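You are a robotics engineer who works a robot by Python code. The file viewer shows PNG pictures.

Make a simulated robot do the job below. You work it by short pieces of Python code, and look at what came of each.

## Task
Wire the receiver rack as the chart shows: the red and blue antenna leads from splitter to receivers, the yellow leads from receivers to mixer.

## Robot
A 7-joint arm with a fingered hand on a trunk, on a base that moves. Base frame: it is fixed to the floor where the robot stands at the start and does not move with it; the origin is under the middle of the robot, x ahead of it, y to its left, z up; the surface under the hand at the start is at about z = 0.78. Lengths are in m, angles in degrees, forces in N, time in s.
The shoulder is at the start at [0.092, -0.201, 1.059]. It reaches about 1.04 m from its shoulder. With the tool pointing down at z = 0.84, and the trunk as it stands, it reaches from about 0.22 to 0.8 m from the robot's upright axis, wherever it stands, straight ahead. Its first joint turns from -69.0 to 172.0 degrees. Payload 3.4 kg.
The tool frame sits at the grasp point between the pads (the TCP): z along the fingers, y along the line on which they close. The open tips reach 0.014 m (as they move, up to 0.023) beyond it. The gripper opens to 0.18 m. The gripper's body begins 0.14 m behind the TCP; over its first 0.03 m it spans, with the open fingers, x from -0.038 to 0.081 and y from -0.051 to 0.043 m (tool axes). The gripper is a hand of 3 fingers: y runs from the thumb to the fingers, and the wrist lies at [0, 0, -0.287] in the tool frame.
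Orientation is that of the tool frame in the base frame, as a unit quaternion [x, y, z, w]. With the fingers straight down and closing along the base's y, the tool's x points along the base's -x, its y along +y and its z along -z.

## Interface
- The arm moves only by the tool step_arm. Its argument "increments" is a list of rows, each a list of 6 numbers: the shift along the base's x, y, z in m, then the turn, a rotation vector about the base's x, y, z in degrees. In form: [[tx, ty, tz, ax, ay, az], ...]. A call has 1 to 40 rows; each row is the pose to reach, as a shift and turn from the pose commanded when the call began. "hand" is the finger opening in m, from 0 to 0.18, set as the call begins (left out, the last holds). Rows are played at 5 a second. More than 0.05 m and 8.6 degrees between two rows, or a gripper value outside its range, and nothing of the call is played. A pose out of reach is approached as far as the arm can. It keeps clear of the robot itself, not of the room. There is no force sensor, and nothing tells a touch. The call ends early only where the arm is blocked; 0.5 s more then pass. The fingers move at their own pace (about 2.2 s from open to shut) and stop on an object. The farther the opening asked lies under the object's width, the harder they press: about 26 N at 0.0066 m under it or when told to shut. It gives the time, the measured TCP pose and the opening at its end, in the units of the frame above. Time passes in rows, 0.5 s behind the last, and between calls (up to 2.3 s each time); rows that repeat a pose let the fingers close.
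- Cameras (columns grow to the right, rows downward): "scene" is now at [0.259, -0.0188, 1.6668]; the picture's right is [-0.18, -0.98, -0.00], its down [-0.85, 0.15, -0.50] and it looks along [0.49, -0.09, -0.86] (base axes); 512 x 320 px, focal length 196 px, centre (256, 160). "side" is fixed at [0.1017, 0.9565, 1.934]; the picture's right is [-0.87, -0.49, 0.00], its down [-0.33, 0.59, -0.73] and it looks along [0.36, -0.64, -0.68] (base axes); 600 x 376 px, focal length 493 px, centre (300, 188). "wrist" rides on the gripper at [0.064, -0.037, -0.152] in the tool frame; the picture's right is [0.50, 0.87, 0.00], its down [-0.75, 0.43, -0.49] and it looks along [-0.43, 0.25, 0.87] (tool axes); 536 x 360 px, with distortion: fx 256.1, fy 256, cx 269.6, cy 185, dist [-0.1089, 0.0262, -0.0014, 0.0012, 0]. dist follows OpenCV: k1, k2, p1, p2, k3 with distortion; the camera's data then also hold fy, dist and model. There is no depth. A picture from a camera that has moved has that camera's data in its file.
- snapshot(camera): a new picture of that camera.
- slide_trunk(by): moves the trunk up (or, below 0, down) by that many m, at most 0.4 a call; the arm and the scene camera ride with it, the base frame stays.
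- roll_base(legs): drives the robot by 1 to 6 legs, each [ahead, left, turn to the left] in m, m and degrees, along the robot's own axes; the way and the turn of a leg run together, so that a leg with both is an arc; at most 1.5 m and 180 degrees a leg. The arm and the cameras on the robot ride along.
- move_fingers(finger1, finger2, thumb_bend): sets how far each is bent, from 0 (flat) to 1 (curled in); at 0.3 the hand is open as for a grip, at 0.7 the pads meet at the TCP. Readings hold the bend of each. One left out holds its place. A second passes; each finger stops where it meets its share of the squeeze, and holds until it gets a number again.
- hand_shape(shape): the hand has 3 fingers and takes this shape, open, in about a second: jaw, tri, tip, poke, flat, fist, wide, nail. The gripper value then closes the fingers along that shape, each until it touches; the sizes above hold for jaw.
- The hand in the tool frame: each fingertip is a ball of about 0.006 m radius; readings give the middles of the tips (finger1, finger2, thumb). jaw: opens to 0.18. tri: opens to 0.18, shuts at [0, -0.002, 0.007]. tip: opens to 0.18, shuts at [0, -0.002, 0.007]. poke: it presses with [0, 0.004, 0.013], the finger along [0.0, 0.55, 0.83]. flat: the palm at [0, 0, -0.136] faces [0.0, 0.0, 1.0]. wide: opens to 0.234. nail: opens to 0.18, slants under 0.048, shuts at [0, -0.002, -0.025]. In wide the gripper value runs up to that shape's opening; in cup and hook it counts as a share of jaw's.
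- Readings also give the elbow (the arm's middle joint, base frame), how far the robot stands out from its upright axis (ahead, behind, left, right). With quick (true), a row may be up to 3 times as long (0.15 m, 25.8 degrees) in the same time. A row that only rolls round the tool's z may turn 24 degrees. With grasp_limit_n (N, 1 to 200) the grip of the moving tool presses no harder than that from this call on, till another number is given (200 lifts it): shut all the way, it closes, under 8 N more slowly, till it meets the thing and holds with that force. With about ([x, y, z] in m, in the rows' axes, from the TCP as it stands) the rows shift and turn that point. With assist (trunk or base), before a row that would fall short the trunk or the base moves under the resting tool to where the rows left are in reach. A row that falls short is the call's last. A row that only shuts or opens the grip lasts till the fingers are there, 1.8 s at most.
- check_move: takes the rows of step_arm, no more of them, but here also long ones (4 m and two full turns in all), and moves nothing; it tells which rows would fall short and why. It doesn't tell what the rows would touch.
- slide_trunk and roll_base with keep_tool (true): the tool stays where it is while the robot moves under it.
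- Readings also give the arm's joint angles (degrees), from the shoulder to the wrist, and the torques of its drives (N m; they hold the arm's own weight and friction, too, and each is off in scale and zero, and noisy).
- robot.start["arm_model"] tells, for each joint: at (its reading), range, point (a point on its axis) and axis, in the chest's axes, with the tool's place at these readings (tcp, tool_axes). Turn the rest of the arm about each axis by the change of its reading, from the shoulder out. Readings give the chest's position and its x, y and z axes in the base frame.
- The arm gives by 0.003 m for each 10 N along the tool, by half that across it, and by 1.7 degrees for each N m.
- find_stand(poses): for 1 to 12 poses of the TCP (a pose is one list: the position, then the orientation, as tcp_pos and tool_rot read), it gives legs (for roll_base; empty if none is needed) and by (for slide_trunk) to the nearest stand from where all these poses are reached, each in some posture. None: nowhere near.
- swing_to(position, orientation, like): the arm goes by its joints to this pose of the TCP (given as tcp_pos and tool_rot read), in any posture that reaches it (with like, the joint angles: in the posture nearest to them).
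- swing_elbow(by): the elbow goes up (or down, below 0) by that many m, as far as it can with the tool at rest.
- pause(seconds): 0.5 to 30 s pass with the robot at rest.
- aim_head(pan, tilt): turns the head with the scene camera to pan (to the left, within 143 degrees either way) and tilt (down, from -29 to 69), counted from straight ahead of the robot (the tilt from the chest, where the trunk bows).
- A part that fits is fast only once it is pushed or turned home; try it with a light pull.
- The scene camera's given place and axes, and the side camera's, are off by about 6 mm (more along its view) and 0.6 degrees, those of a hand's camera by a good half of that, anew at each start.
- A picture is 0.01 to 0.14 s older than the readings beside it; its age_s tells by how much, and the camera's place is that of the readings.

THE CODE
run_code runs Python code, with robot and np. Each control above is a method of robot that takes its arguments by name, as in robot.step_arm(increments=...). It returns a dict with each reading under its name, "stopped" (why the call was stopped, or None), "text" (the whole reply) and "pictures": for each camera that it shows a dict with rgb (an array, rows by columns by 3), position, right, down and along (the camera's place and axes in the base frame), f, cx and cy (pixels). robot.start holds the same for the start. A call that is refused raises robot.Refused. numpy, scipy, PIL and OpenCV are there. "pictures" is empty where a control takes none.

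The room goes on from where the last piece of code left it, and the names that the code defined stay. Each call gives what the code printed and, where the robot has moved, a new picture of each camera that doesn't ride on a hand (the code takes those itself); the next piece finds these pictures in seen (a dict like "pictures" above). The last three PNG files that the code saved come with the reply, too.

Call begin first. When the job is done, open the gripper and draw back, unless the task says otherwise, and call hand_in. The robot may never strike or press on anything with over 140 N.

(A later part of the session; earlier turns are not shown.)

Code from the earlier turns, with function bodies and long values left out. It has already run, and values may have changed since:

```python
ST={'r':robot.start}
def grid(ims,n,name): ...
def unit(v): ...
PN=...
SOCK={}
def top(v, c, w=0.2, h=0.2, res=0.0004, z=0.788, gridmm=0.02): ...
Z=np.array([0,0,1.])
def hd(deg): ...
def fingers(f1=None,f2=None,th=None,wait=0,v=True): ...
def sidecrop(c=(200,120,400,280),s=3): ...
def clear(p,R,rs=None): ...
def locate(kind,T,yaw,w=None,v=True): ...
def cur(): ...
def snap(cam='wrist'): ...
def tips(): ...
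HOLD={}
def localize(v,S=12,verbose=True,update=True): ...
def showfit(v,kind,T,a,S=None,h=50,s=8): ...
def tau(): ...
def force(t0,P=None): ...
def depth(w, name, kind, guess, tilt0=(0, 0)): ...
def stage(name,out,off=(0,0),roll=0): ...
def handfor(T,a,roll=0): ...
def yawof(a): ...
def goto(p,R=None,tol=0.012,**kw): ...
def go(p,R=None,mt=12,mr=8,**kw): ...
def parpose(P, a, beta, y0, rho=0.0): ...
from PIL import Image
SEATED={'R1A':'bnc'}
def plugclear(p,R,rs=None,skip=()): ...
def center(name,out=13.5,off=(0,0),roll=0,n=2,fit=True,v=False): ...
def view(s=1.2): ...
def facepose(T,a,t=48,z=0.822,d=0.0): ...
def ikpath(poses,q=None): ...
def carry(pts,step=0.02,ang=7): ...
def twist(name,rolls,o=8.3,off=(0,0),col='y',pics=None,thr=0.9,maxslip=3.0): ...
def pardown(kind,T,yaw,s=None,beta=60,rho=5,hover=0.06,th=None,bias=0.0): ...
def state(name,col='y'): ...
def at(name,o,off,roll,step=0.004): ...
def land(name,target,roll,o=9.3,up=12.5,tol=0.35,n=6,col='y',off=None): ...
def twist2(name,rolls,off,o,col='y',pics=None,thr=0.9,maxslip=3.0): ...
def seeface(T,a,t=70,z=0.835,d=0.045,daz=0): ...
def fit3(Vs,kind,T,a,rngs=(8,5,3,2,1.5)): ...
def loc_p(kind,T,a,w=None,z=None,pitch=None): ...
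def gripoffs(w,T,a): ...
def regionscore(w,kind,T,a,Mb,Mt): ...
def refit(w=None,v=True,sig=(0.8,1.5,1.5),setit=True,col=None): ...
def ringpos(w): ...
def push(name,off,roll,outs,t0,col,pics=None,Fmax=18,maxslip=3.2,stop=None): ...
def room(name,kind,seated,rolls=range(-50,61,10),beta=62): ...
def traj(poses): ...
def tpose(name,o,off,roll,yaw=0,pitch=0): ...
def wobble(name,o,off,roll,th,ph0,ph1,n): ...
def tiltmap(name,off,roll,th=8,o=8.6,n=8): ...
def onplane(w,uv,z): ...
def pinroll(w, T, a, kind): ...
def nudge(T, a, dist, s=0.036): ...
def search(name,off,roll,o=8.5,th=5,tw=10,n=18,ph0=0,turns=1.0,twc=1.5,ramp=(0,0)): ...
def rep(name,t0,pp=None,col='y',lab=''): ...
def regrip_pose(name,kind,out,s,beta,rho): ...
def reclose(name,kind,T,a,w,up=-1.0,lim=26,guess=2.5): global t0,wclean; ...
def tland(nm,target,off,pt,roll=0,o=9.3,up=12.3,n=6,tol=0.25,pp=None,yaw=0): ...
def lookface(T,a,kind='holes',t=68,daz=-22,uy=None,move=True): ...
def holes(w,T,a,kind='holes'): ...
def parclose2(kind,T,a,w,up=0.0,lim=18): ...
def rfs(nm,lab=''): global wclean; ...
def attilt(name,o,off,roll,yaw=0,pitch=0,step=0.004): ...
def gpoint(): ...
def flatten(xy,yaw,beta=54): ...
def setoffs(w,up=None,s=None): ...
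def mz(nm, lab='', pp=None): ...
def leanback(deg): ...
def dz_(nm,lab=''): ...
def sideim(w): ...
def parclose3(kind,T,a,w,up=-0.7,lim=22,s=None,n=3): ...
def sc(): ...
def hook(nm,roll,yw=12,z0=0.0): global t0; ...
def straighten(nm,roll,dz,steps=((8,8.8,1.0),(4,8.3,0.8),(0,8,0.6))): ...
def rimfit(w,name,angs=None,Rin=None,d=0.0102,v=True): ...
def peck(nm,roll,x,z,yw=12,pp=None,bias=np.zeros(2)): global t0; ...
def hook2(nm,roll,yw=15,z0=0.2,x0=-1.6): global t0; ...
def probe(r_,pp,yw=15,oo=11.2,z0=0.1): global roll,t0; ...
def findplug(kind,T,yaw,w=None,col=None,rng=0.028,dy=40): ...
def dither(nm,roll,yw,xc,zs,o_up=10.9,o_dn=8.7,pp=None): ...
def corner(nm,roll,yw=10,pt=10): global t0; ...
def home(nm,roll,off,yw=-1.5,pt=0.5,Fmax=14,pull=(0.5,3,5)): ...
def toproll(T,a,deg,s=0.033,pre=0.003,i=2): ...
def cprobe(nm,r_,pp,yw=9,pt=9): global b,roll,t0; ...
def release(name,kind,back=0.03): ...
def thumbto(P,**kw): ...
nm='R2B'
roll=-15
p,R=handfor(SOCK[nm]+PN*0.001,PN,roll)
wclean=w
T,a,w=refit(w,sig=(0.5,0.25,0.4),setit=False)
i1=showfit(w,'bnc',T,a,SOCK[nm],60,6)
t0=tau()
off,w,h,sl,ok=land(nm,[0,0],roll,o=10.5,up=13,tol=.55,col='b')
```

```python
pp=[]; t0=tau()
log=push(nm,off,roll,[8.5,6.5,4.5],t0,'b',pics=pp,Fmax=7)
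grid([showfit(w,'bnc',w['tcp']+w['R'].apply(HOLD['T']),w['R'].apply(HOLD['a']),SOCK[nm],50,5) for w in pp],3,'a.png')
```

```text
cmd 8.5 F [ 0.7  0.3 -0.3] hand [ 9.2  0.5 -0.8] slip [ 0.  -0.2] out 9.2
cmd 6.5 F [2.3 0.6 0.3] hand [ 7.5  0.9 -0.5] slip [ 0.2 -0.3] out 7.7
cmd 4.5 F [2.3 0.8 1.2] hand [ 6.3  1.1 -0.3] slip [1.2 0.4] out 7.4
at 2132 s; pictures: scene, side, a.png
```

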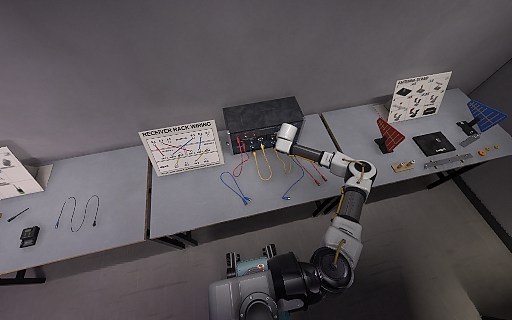

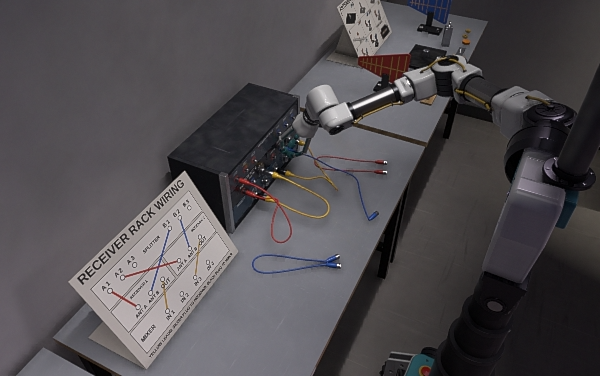

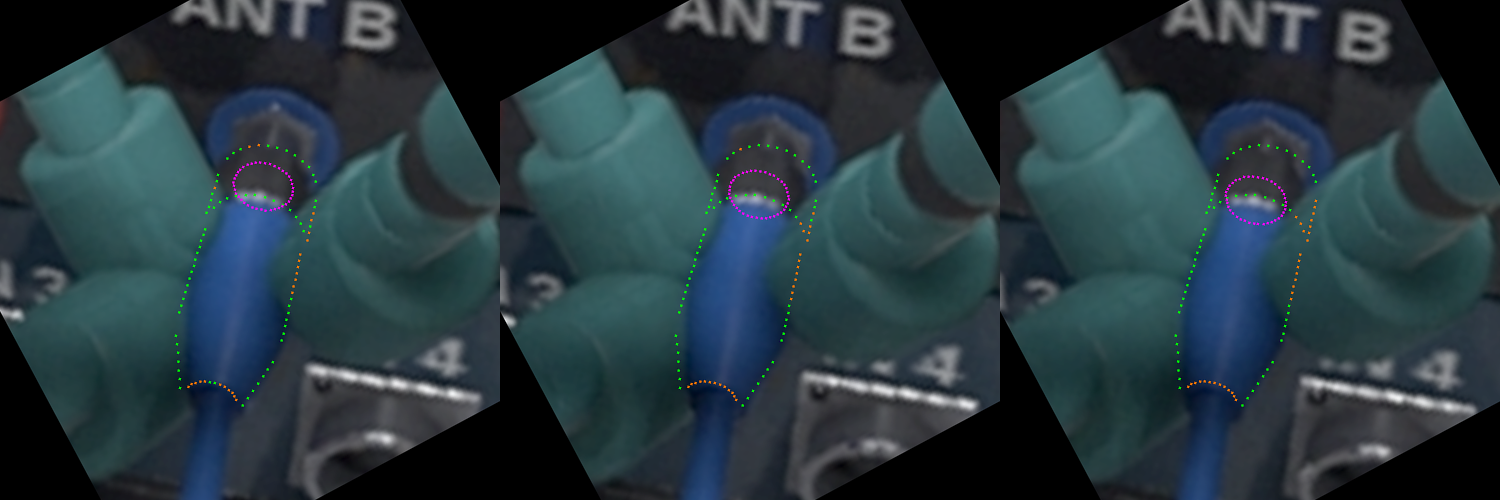

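```python
pp=[]
log=push(nm,off,roll,[2.5],t0,'b',pics=pp,Fmax=7); print(tips())
grid([showfit(w,'bnc',w['tcp']+w['R'].apply(HOLD['T']),w['R'].apply(HOLD['a']),SOCK[nm],50,7) for w in [wclean]+pp],3,'a.png')
```

```text
cmd 2.5 F [ 4.6  0.7 -0.2] hand [ 5.3  1.  -0.7] slip [1.2 0.3] out 6.5
[[4.2, 1.9, 7.2], [-2.9, 1.1, 6.8], [-0.2, -18.9, 5.4]]
at 2132 s; pictures: scene, side
```

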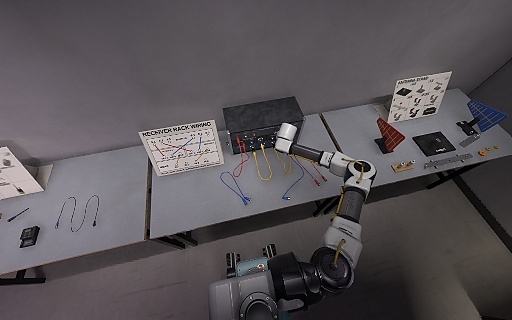

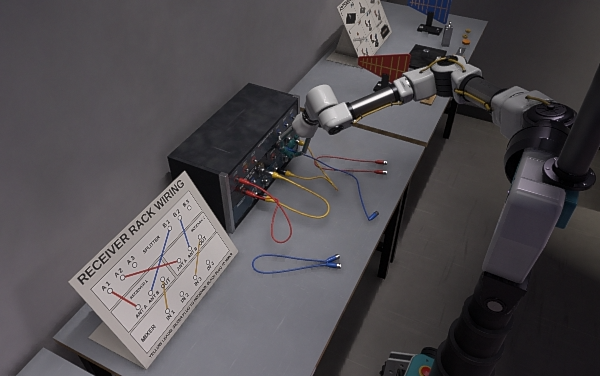

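```python
pp=[]
log=push(nm,off,roll,[0.5,-1.5],t0,'b',pics=pp,Fmax=10); print(tips())
grid([showfit(w,'bnc',w['tcp']+w['R'].apply(HOLD['T']),w['R'].apply(HOLD['a']),SOCK[nm],50,5) for w in [wclean]+pp],3,'b.png')
```

```text
cmd 0.5 F [5.1 0.5 0.8] hand [ 4.2  0.9 -0.7] slip [1.3 0.3] out 5.4
cmd -1.5 F [ 7.2 -0.   0.8] hand [ 3.1  0.7 -0.8] slip [1.3 0.3] out 4.4
[[3.7, 0.8, 7.2], [-2.3, 1.8, 6.6], [-0.2, -18.9, 5.4]]
at 2133 s; pictures: scene, side, b.png
```

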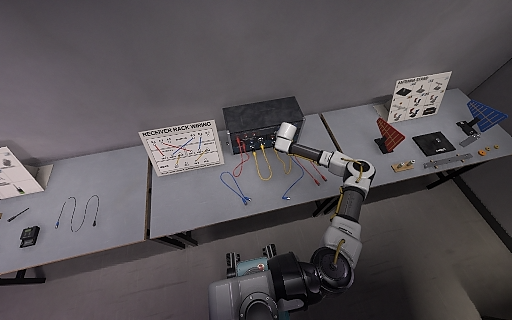

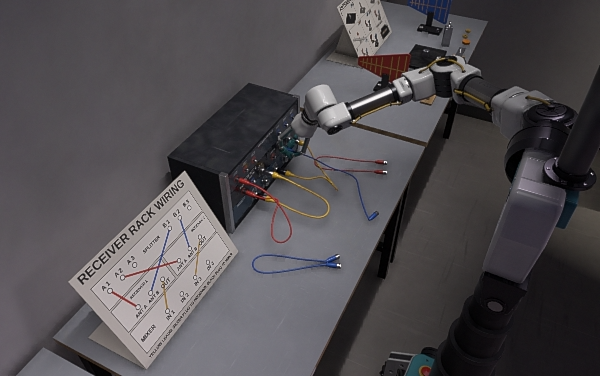

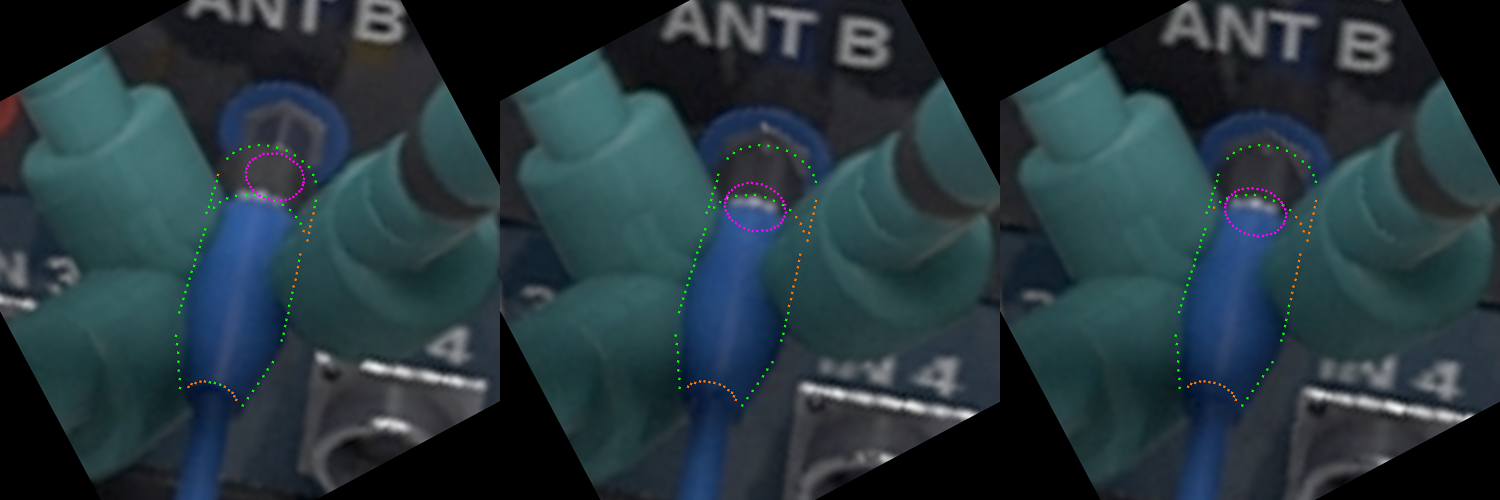

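```python
pp=[]
log=push(nm,off,roll,[-3.5,-5.5,-7.5,-9],t0,'b',pics=pp,Fmax=14.5); print(tips())
grid([showfit(w,'bnc',w['tcp']+w['R'].apply(HOLD['T']),w['R'].apply(HOLD['a']),SOCK[nm],50,4) for w in pp],4,'c.png')
```

```text
cmd -3.5 F [10.   0.3 -0.2] hand [ 1.8  0.8 -0.9] slip [1.4 0.1] out 3.2
cmd -5.5 F [ 7.9  0.6 -0. ] hand [-1.2  1.1 -0.9] slip [ 1.5 -0. ] out 0.3
cmd -7.5 F [12.2  1.3 -2. ] hand [-2.5  1.  -0.9] slip [2.5 0. ] out -0.0
cmd -9.0 F [11.9  1.2 -0.2] hand [-2.6  1.  -1. ] slip [2.5 0.1] out -0.1
[[5.1, 1.9, 7.9], [-2.3, 1.8, 6.6], [-0.2, -18.9, 5.4]]
at 2136 s; pictures: scene, side, c.png
```

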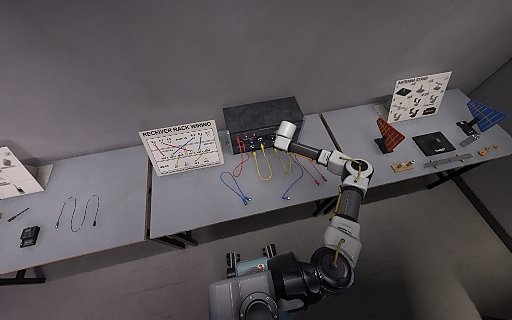

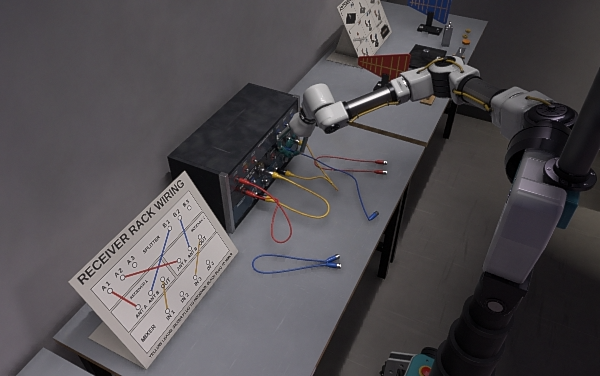

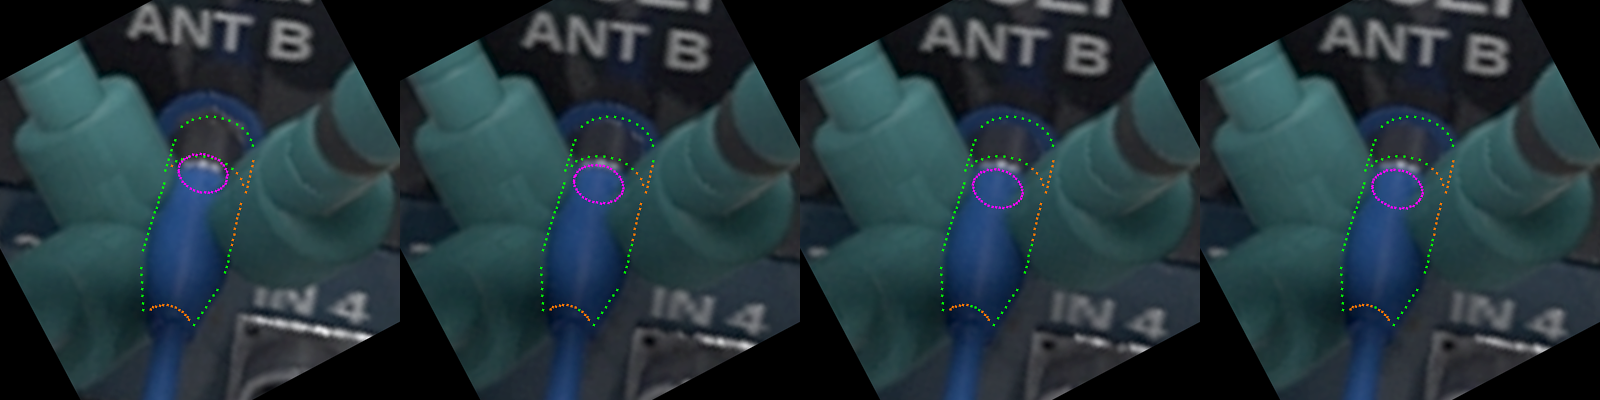

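```python
log=push(nm,off,roll,[-3,-0.5,1.5],t0,'b',Fmax=20,maxslip=5,stop=lambda o,out,F:F<-3.5 or out>1.5); print(tips())
```

```text
cmd -3.0 F [3.6 0.5 1.4] hand [-1.9  0.9 -0.6] slip [2.  0.1] out 0.0
cmd -0.5 F [-1.6  0.9  0.9] hand [-0.8  0.5 -0. ] slip [1.3 0. ] out 0.5
cmd 1.5 F [-5.1  0.5  0.2] hand [-0.2  0.3 -0.1] slip [ 1.2 -0.2] out 1.1
[[3.9, 1.9, 6.8], [-3.3, 0.8, 7.1], [-0.6, -19.2, 6.4]]
at 2138 s; pictures: scene, side
```

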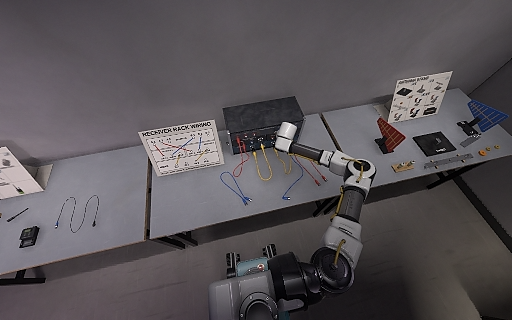

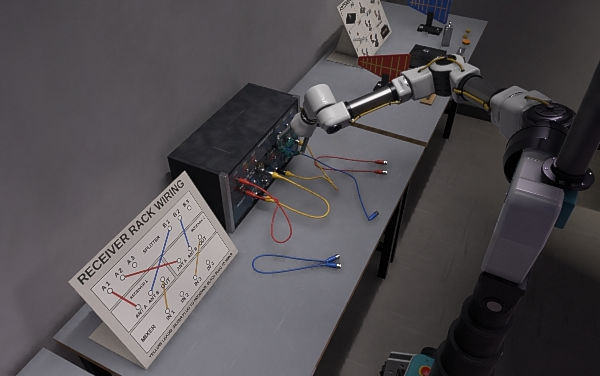

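```python
log=push(nm,off,roll,[-4,-7.5,-1.8],t0,'b',Fmax=20,maxslip=5)
p,R=cur()
for r_ in (0.025,0.03,0.035,0.04): print(r_,plugclear(p,R,np.array([0.012,0.012,r_]))['R2O'],clear(p,R,np.array([0.012,0.012,r_]))['rack'])
def release(name,kind,back=0.03,f=0.685,th=0.59):
    fingers(f,f,th,wait=0.5)
    p,R=cur(); goto(p-R.apply([0,0,1])*back,R,step=0.006,v=False)
    w=localize(snap(),verbose=False); T,a,s=depth(w,name,kind,-1 if kind=='bnc' else 2.3); print(name,s); SEATED[name]=kind
    Image.fromarray(showfit(w,kind,T,a,SOCK[name],45,8)).save('b.png'); return w
w=release(nm,'bnc')
```

```text
cmd -4.0 F [ 3.   1.3 -1.2] hand [-1.4  0.5 -0.5] slip [1.3 0.1] out -0.0
cmd -7.5 F [10.3  1.7 -2.9] hand [-2.4  1.  -0.8] slip [2.  0.5] out -0.3
cmd -1.8 F [0.6 1.7 1.3] hand [-1.2  0.7 -0.3] slip [1.9 0.1] out 0.7
0.025 (np.float64(13.1), 24) (np.float64(-1.6), 13)
0.03 (np.float64(9.7), 24) (np.float64(-1.6), 13)
0.035 (np.float64(7.1), 24) (np.float64(-1.6), 13)
0.04 (np.float64(3.9), 23) (np.float64(-1.6), 13)
bend [0.68, 0.68, 0.59] tips mm [[10.3, 5.9, 6.8], [-10.1, 6.5, 7.0], [-0.5, -30.9, 7.3]] gap 0.0232 
R2B depth-fit out -2.9 yaw 1.1 pitch 10.7 e 0.24
at 2144 s; pictures: scene, side, b.png
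```

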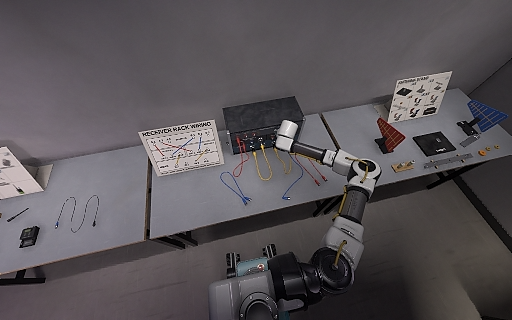

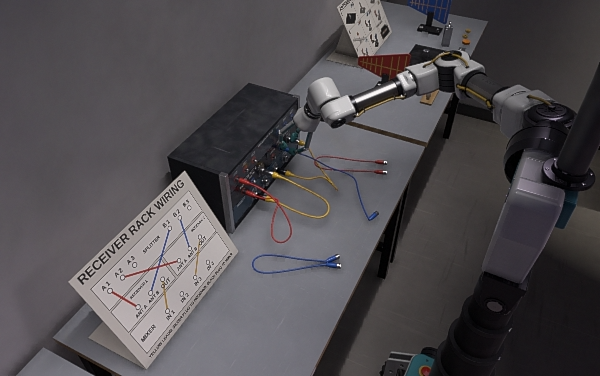

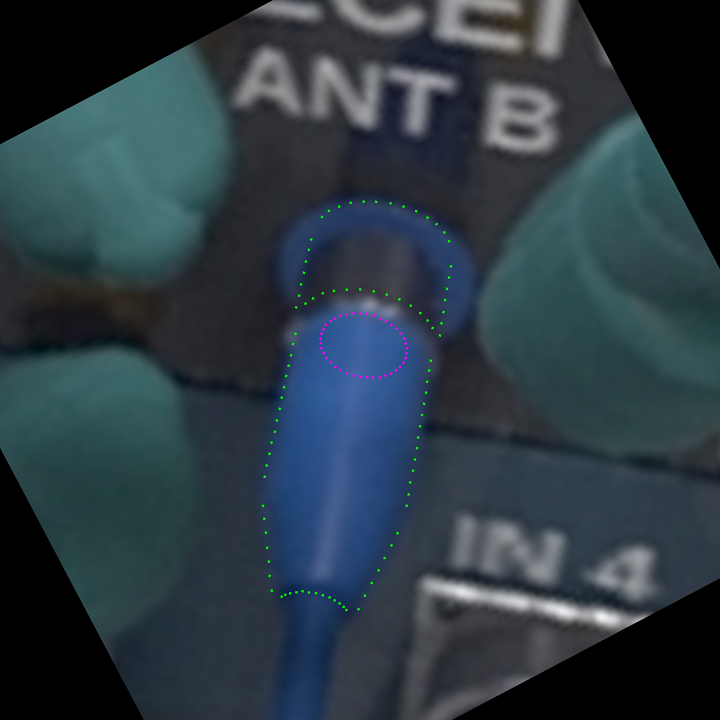

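```python
ims=[]
for o,pt in ((-1,0),(0,0),(0,4)):
    a=unit(PN+Z*np.radians(pt)); M=SOCK[nm]-PN*0.009; T=M+a*(0.009-o/1000); ims.append(showfit(w,'bnc',T,a,None,40,6))
grid(ims,3,'a.png'); print(depth(w,nm,'bnc',0.5)[2])
```

```text
depth-fit out -2.9 yaw 1.1 pitch 10.8 e 0.24
at 2144 s; pictures: a.png
```

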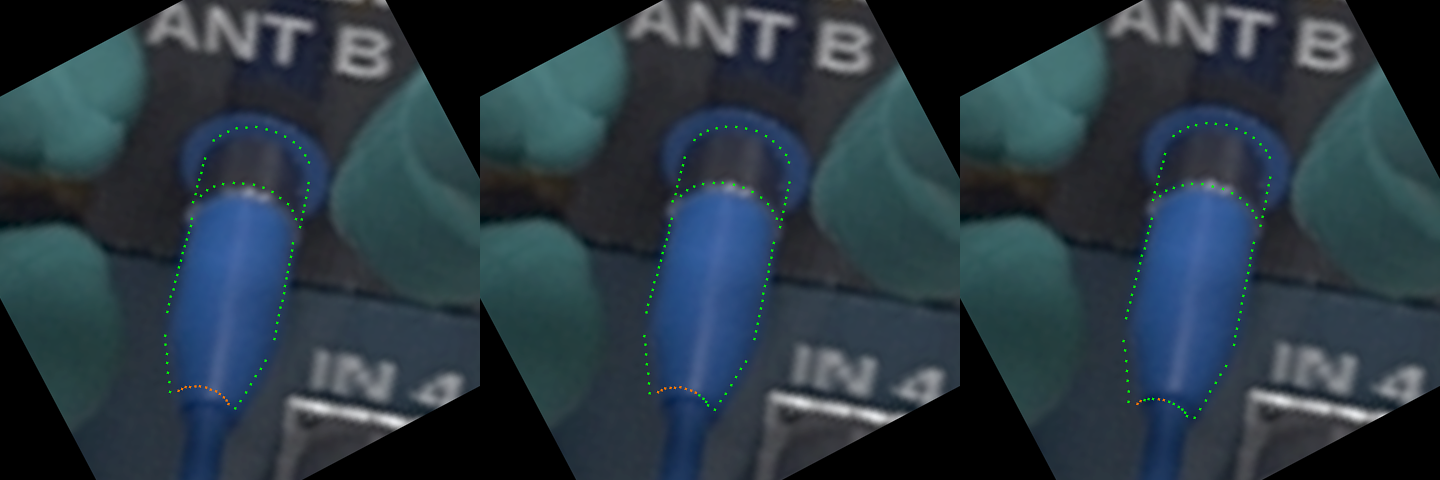

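```python
p,R=cur(); go(p+np.array([-0.05,0,0.06]),R,step=0.015,v=False)
go(*parpose([0.55,-0.14,0.96],hd(-30),65,0.0125,5),step=0.025,v=False)
go(*parpose([0.46,-0.10,0.90],hd(-90),65,0.0125,5),step=0.025,v=False)
w=snap(); Image.fromarray(top(w,(0.48,-0.14),0.36,0.3,0.0004)).save('a.png')
```

```text
at 2150 s; pictures: scene, side, a.png
```

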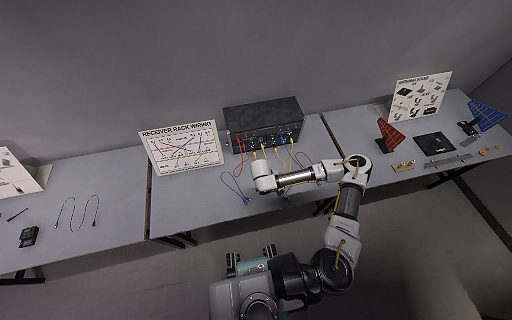

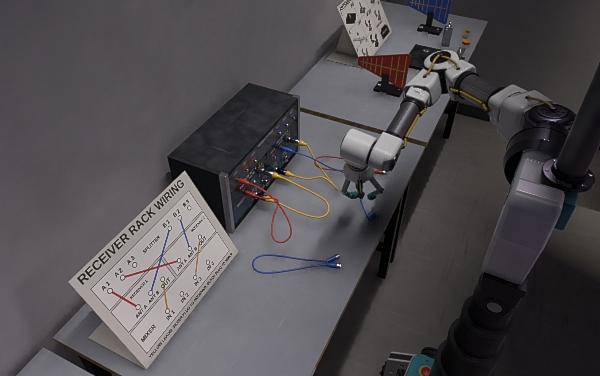

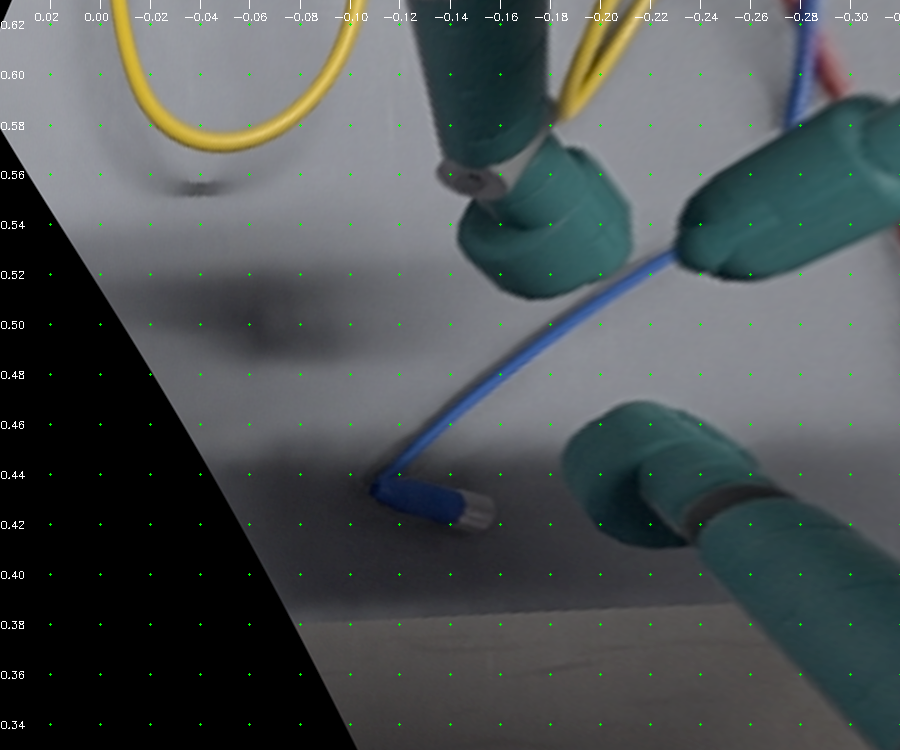

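```python
fingers(0.705,0.705,0.575,wait=0.5)
go(*parpose([0.47,-0.14,0.83],hd(-65),72,0.014,7),step=0.015,v=False)
thumbto([0.457,-0.155,0.806],step=0.008)
w=snap(); Image.fromarray(top(w,(0.47,-0.14),0.16,0.16,0.00025,z=0.785)).save('a.png')
p,R=cur(); print((p+R.apply(np.array(ST['r']['fingertips']))).round(4))
```

```text
bend [0.7, 0.7, 0.57] tips mm [[6.0, 3.1, 8.0], [-5.9, 3.3, 6.6], [0.2, -36.8, 6.7]] gap 0.0246 
[[ 0.4912 -0.1333  0.8078]
 [ 0.4954 -0.1434  0.8128]
 [ 0.4571 -0.1548  0.806 ]]
at 2154 s; pictures: scene, side, a.png
```

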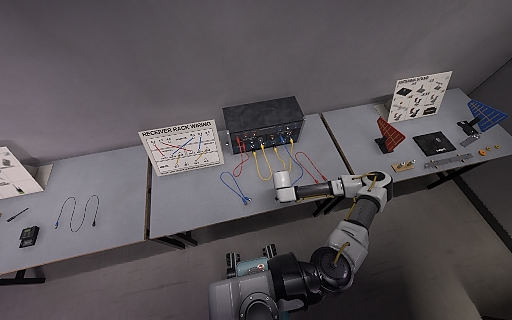

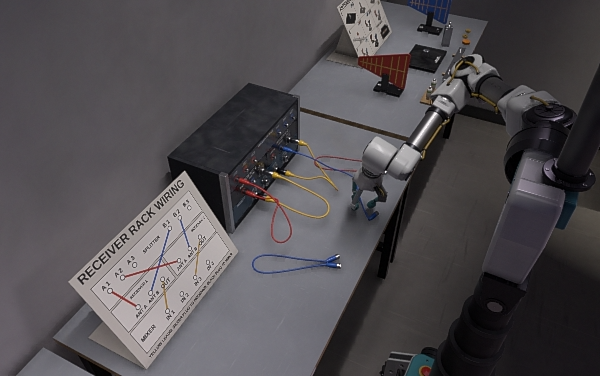

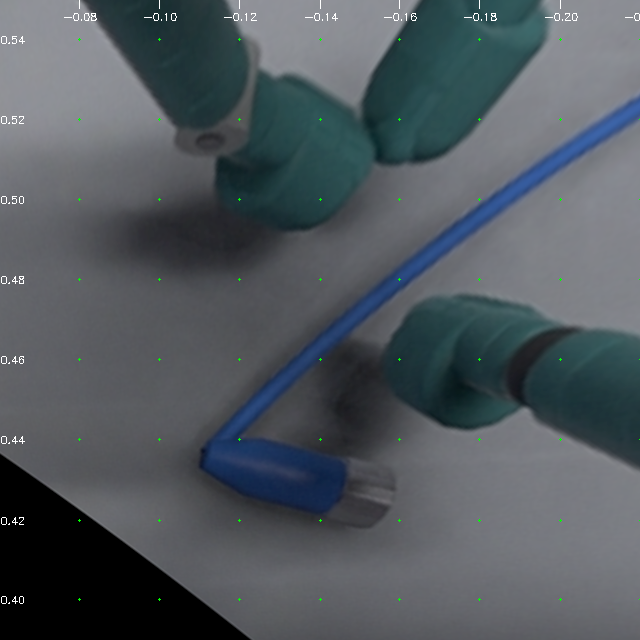

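```python
t0=tau(); thumbto([0.457,-0.156,0.7885],step=0.003); print(force(t0).round(1))
thumbto([0.480,-0.140,0.7885],step=0.003); w1=snap()
thumbto([0.505,-0.130,0.7885],step=0.003); w2=snap(); print(force(t0).round(1))
grid([top(w,(0.48,-0.14),0.16,0.16,0.0003,z=0.786) for w in (w1,w2)],2,'a.png')
```

```text
[-0.1  0.1 -0. ]
[-0.6 -0.1  2.4]
at 2161 s; pictures: scene, side, a.png
```

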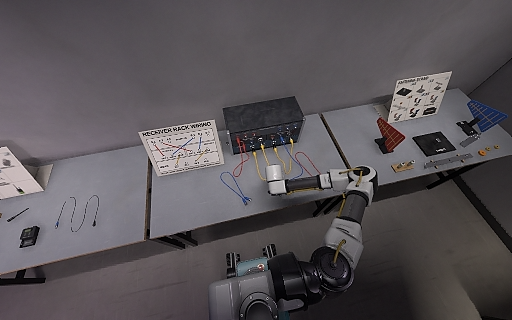

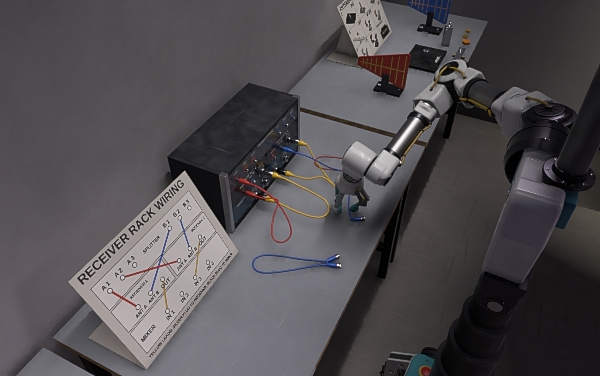

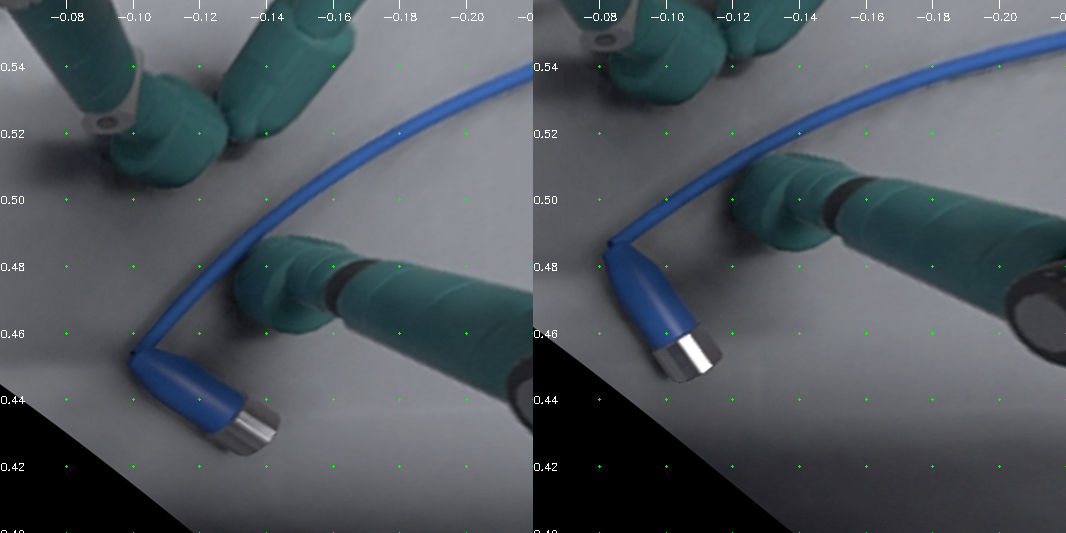

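```python
thumbto([0.472,-0.132,0.7890],step=0.004); w1=snap()
thumbto([0.464,-0.110,0.7890],step=0.003); w2=snap()
grid([top(w,(0.47,-0.11),0.16,0.16,0.0003,z=0.786) for w in (w1,w2)],2,'a.png')
```

```text
at 2165 s; pictures: scene, side, a.png
```

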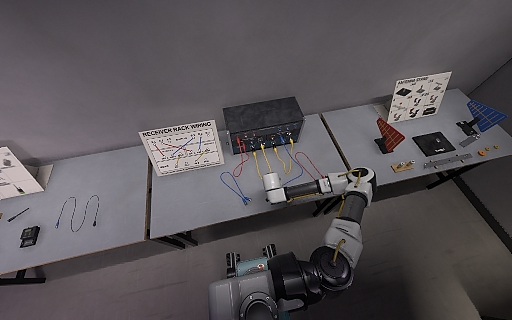

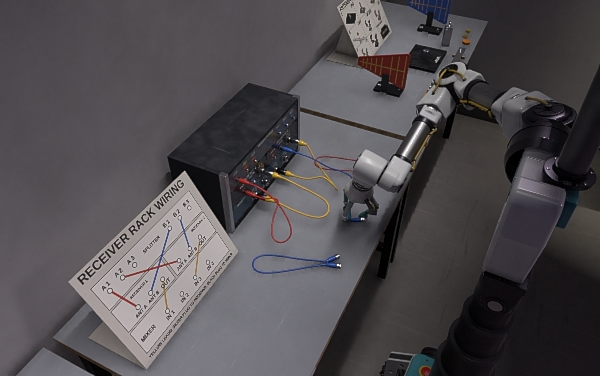

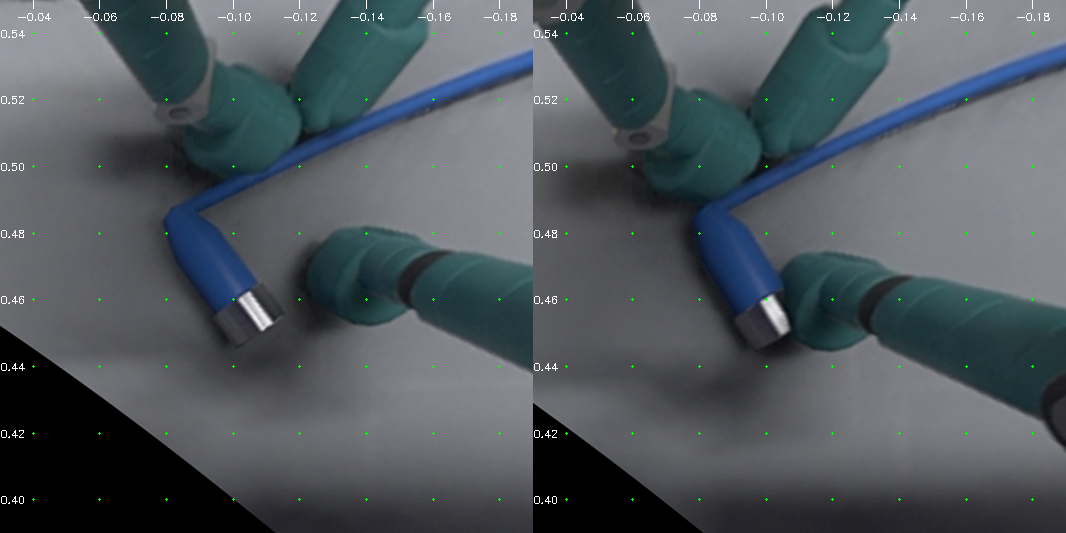

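```python
thumbto([0.464,-0.103,0.7890],step=0.003); thumbto([0.466,-0.107,0.7895],step=0.003)
thumbto([0.466,-0.107,0.83],step=0.008)
go(*parpose([0.47,-0.088,0.85],hd(-110),66,0.0125,5),step=0.02,v=False)
go(*parpose([0.47,-0.088,0.84],hd(-160),62,0.0125,5),step=0.02,v=False)
T,a,w=locate('bnc',[0.446,-0.093],-165)
grid([top(w,(0.47,-0.10),0.16,0.16,0.0003,z=0.786),showfit(w,'bnc',T,a,None,50,5)],2,'a.png'); print(ST['r']['joint angles'])
```

```text
bnc tip [ 0.4461 -0.0974  0.7875] yaw -155.1 e 0.17
[76.9, 38.5, -96.6, 100.2, 92.2, -100.9, 134.8]
at 2173 s; pictures: scene, side, a.png
```

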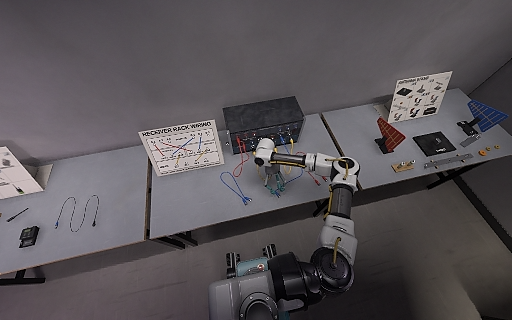

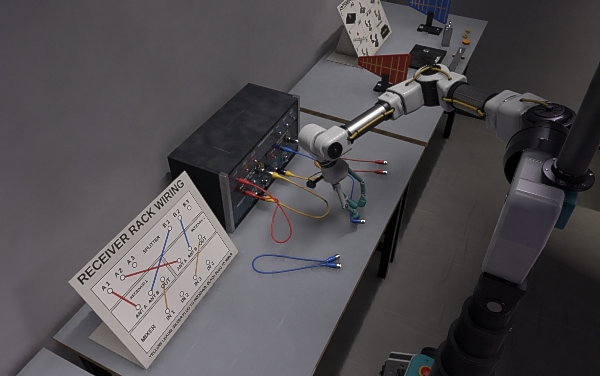

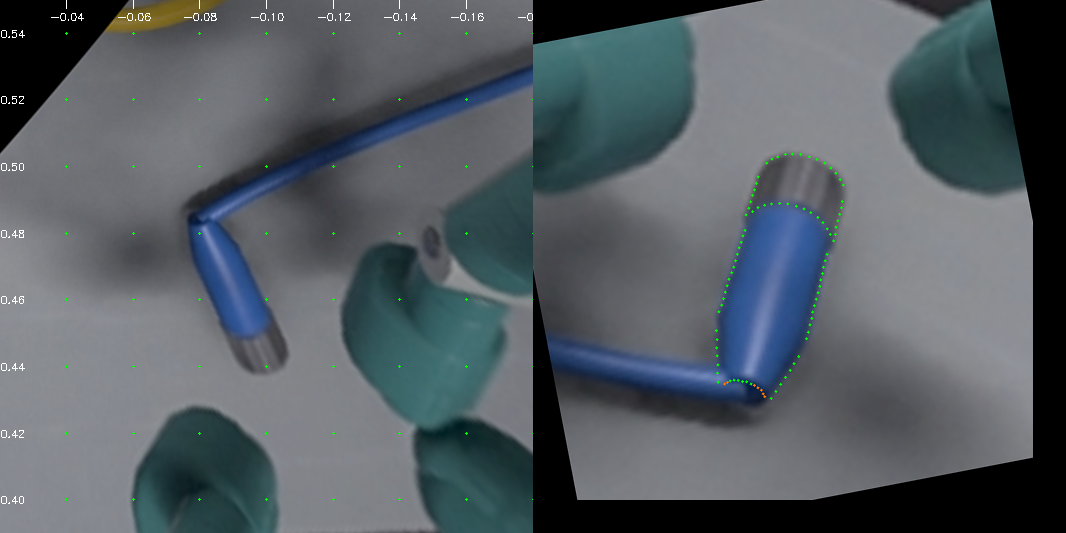

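```python
T,a,w=pardown('bnc',T,yawof(a),beta=62,rho=4)
Image.fromarray(showfit(w,'bnc',T,a,None,60,6)).save('a.png')
```

```text
bend [0.7, 0.7, 0.58] tips mm [[6.0, 3.1, 8.0], [-5.9, 3.3, 6.6], [-0.3, -33.0, 6.9]] gap 0.0218 
bnc tip [ 0.4464 -0.0967  0.7875] yaw -154.8 e 0.12
bnc tip [ 0.4457 -0.0965  0.7875] yaw -154.7 e 0.15
touch at dz -1.0 F -2.1 [ True False False] [[6.1, 2.6, 6.9], [-5.9, 3.3, 6.6], [-0.3, -33.0, 6.9]]
bnc tip [ 0.4464 -0.0966  0.7875] yaw -155.0 e 0.20
tips rel. plug (s,right,up): [[28.9, -15.8, -0.6], [18.4, -16.1, 5.3], [22.5, 21.1, -1.6]]
at 2182 s; pictures: scene, side, a.png
```

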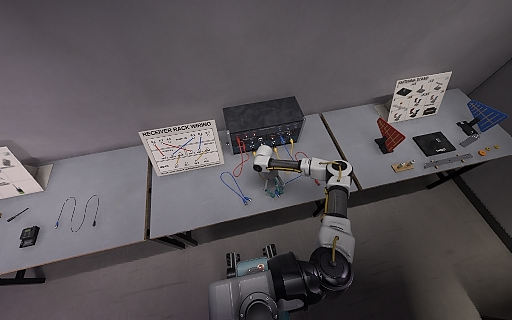

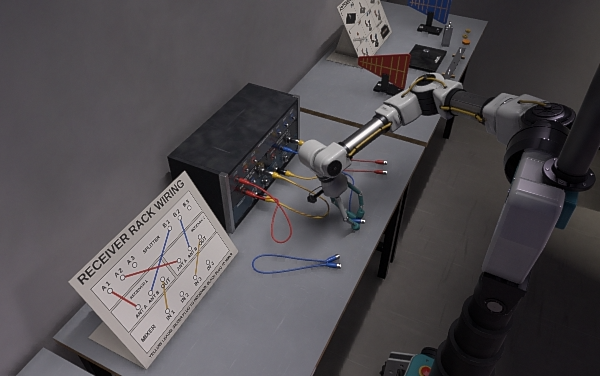

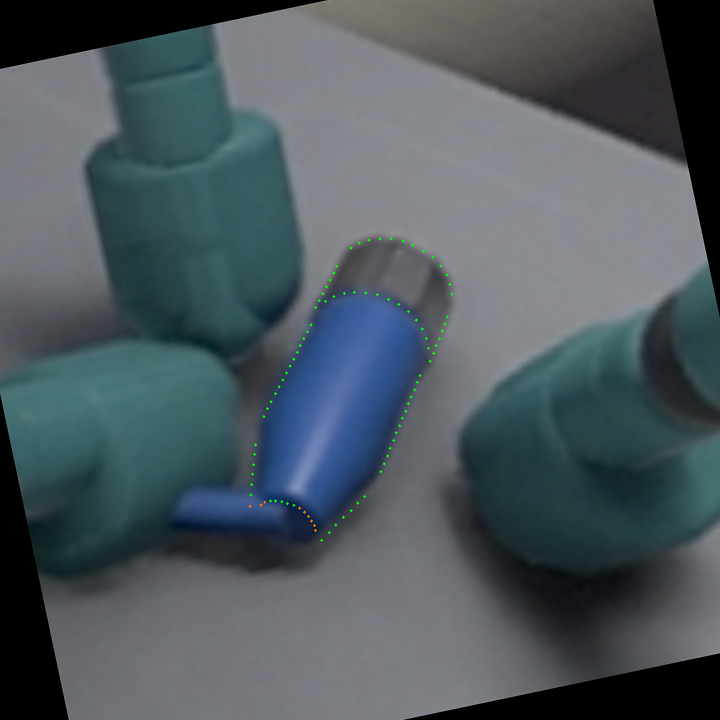

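```python
T,a,w=parclose3('bnc',T,a,w,up=-0.5,lim=20,s=24,n=2)
Image.fromarray(showfit(w,'bnc',T,a,None,60,6)).save('a.png'); wpick=w; H0=(HOLD['T'].copy(),HOLD['a'].copy())
```

```text
tips rel. plug (s,right,up): [[28.9, -15.8, -0.6], [18.4, -16.1, 5.3], [22.5, 21.1, -1.6]]
shift right 4.1 up 0.2 fwd -0.9
tips rel. plug (s,right,up): [[29.8, -15.6, -0.5], [19.3, -15.9, 5.4], [23.9, 18.4, -0.4]]
shift right 3.9 up -0.5 fwd 0.2
tips rel. plug (s,right,up): [[30.0, -15.9, -0.5], [20.2, -16.5, 5.0], [26.0, 17.3, 0.3]]
[[2.6, 0.1, 8.1], [-3.5, 0.2, 9.1], [0.0, -20.2, 6.2]]
bnc tip [ 0.4446 -0.092   0.7875] yaw -154.7 e 0.37
moved right -2.6
tips rel. plug (s,right,up): [[25.6, -11.1, -0.5], [19.7, -11.0, 1.5], [24.1, 9.4, 1.0]]
hold table [-20.6 -10.9  19. ] [-0.883 -0.001  0.469] offs [ 0.8 -0.7 23.4]
refit lat -0.9 up -0.9 s 23.0 dyaw 5.5 dpitch -0.8 | edge-vs-region 1.1 [-20.  -11.4  19.2] [-0.875 -0.097  0.473]
at 2189 s; pictures: scene, side, a.png
```

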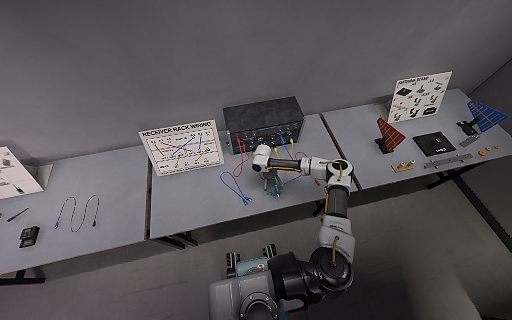

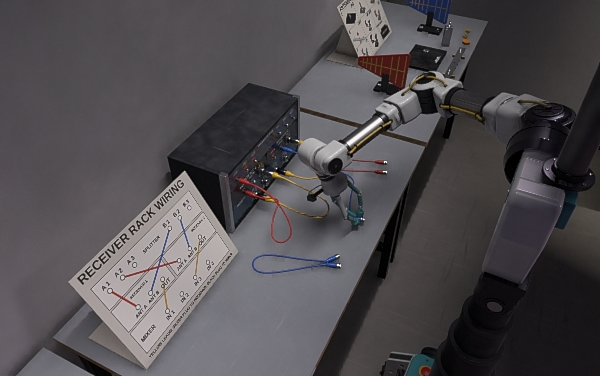

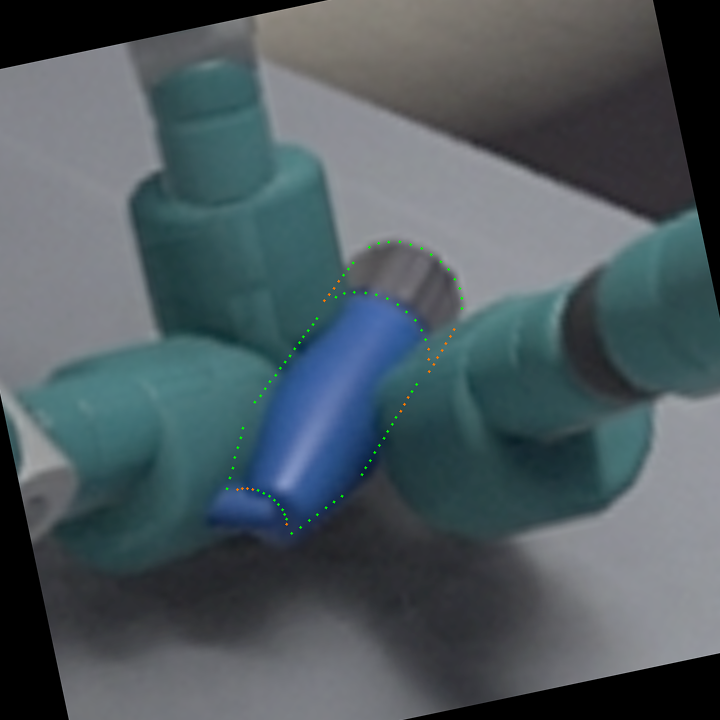

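```python
carry([([0.47,-0.09,0.85],-155)],step=0.01,ang=5); i0=sidecrop((250,100,430,240),4); w0=snap()
carry([([0.47,-0.13,0.93],-155),([0.48,-0.20,0.99],-150)],step=0.012,ang=5)
T,a,w=refit(sig=(0.5,0.25,0.4),setit=False)
grid([showfit(w,'bnc',T,a,None,60,4),i0,view(1.2),sidecrop((250,100,430,240),4)],2,'a.png')
```

```text
refit lat 0.0 up -1.2 s 22.7 dyaw -2.3 dpitch 0.8 | edge-vs-region 1.2 [-20.  -11.4  19.2] [-0.875 -0.097  0.473]
at 2195 s; pictures: scene, side, a.png
```

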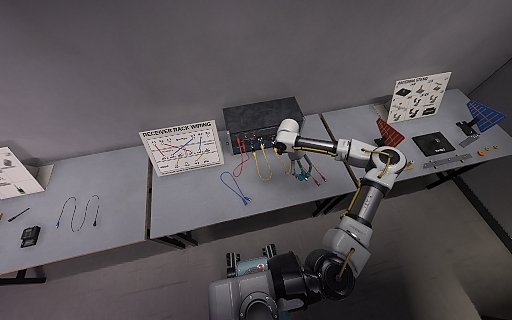

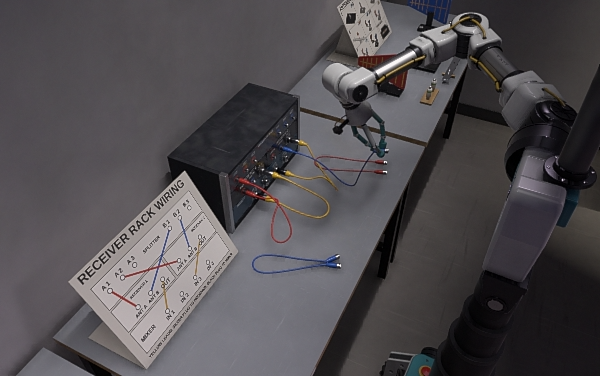

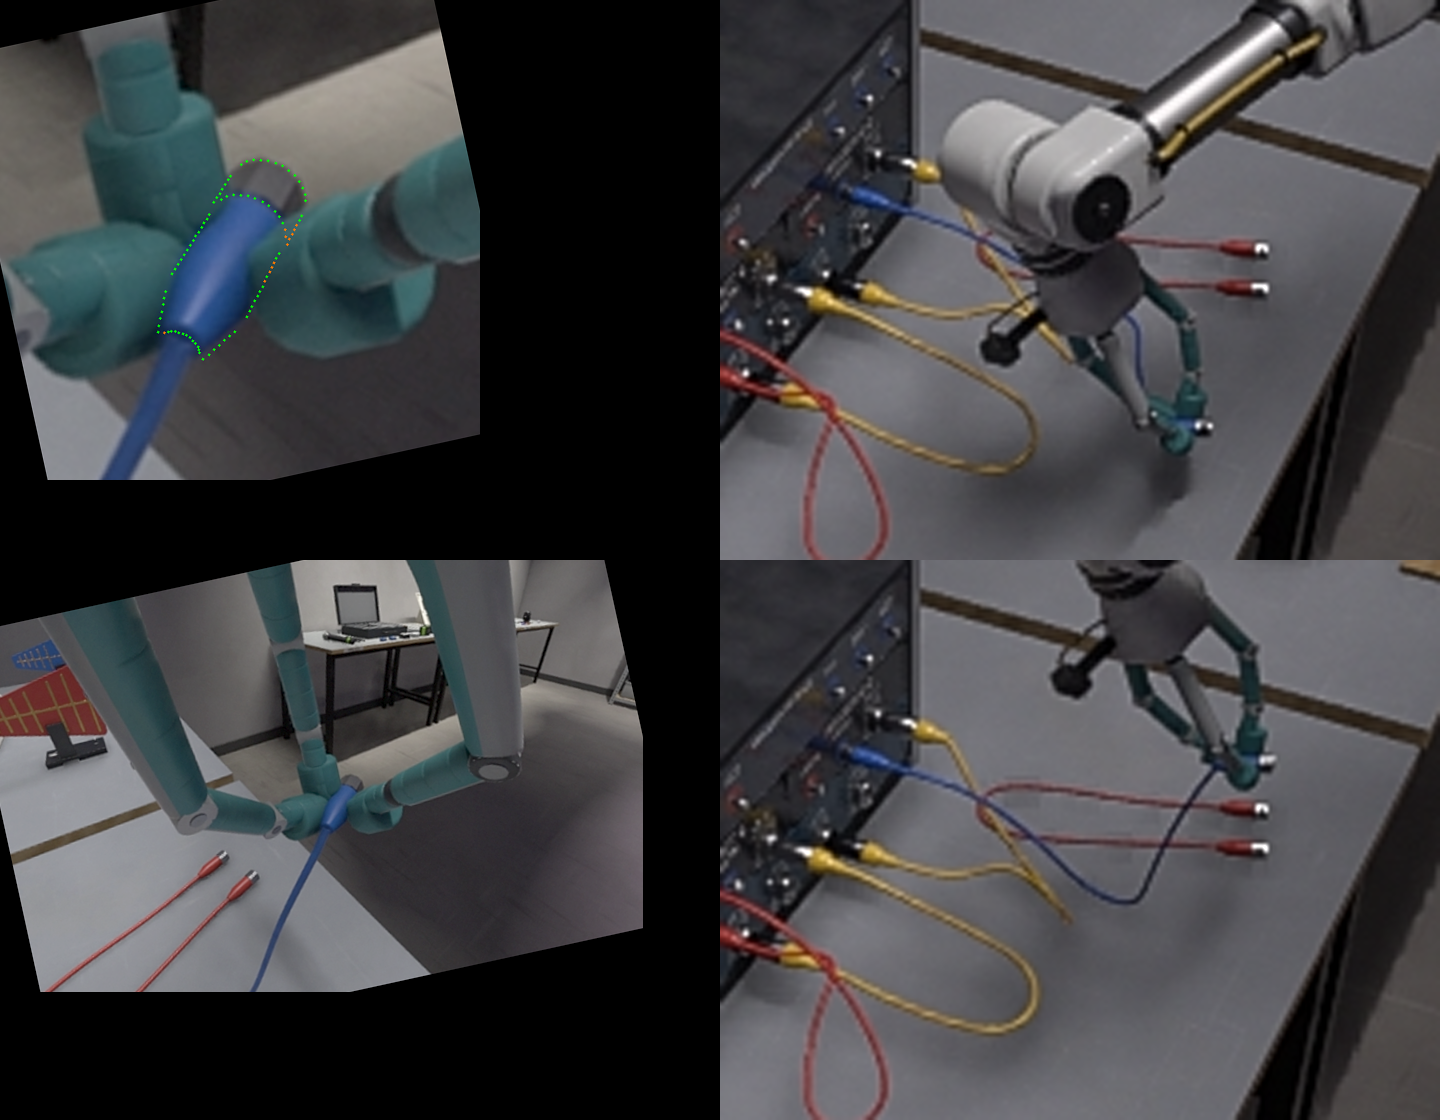

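```python
refit(w,sig=(0.5,0.25,0.4))
carry([([0.51,-0.27,0.99],-105),([0.57,-0.30,0.99],-60)],step=0.012,ang=5); i0=sidecrop((250,100,430,240),4)
carry([([0.64,-0.27,0.98],-20),([0.69,-0.228,0.97],2.6)],step=0.012,ang=5)
w=localize(snap(),S=25)
T,a,w=refit(w,sig=(0.5,0.25,0.4),setit=False)
grid([showfit(w,'bnc',T,a,None,60,4),i0,view(1.2),sidecrop((250,100,430,240),4)],2,'a.png')
nm='B2'
for roll in (-30,-20,-10,0,10,20):
    p,R=handfor(SOCK[nm]+PN*0.001,PN,roll); print(roll,plugclear(p,R)['R2B'],plugclear(p,R)['R2O'],clear(p,R)['rack'])
```

```text
refit lat 0.0 up -1.2 s 22.7 dyaw -2.3 dpitch 0.8 | edge-vs-region 1.2 [-19.7 -11.4  19. ] [-0.883 -0.057  0.465]
labels 12 dp [-0.1  0.7 -0.5] dr [ 0.08  0.   -0.07] rms 0.03
refit lat 0.2 up -1.4 s 22.5 dyaw 0.8 dpitch -0.0 | edge-vs-region 0.9 [-19.7 -11.4  19. ] [-0.883 -0.057  0.465]
-30 (np.float64(52.5), 2) (np.float64(55.7), 1) (np.float64(3.3), 13)
-20 (np.float64(55.1), 2) (np.float64(58.3), 1) (np.float64(3.3), 13)
-10 (np.float64(57.7), 1) (np.float64(60.8), 1) (np.float64(3.3), 13)
0 (np.float64(60.2), 1) (np.float64(58.5), 23) (np.float64(3.3), 13)
10 (np.float64(62.8), 1) (np.float64(55.3), 23) (np.float64(3.3), 13)
20 (np.float64(65.3), 1) (np.float64(52.1), 23) (np.float64(3.3), 13)
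at 2204 s; pictures: scene, side, a.png
```

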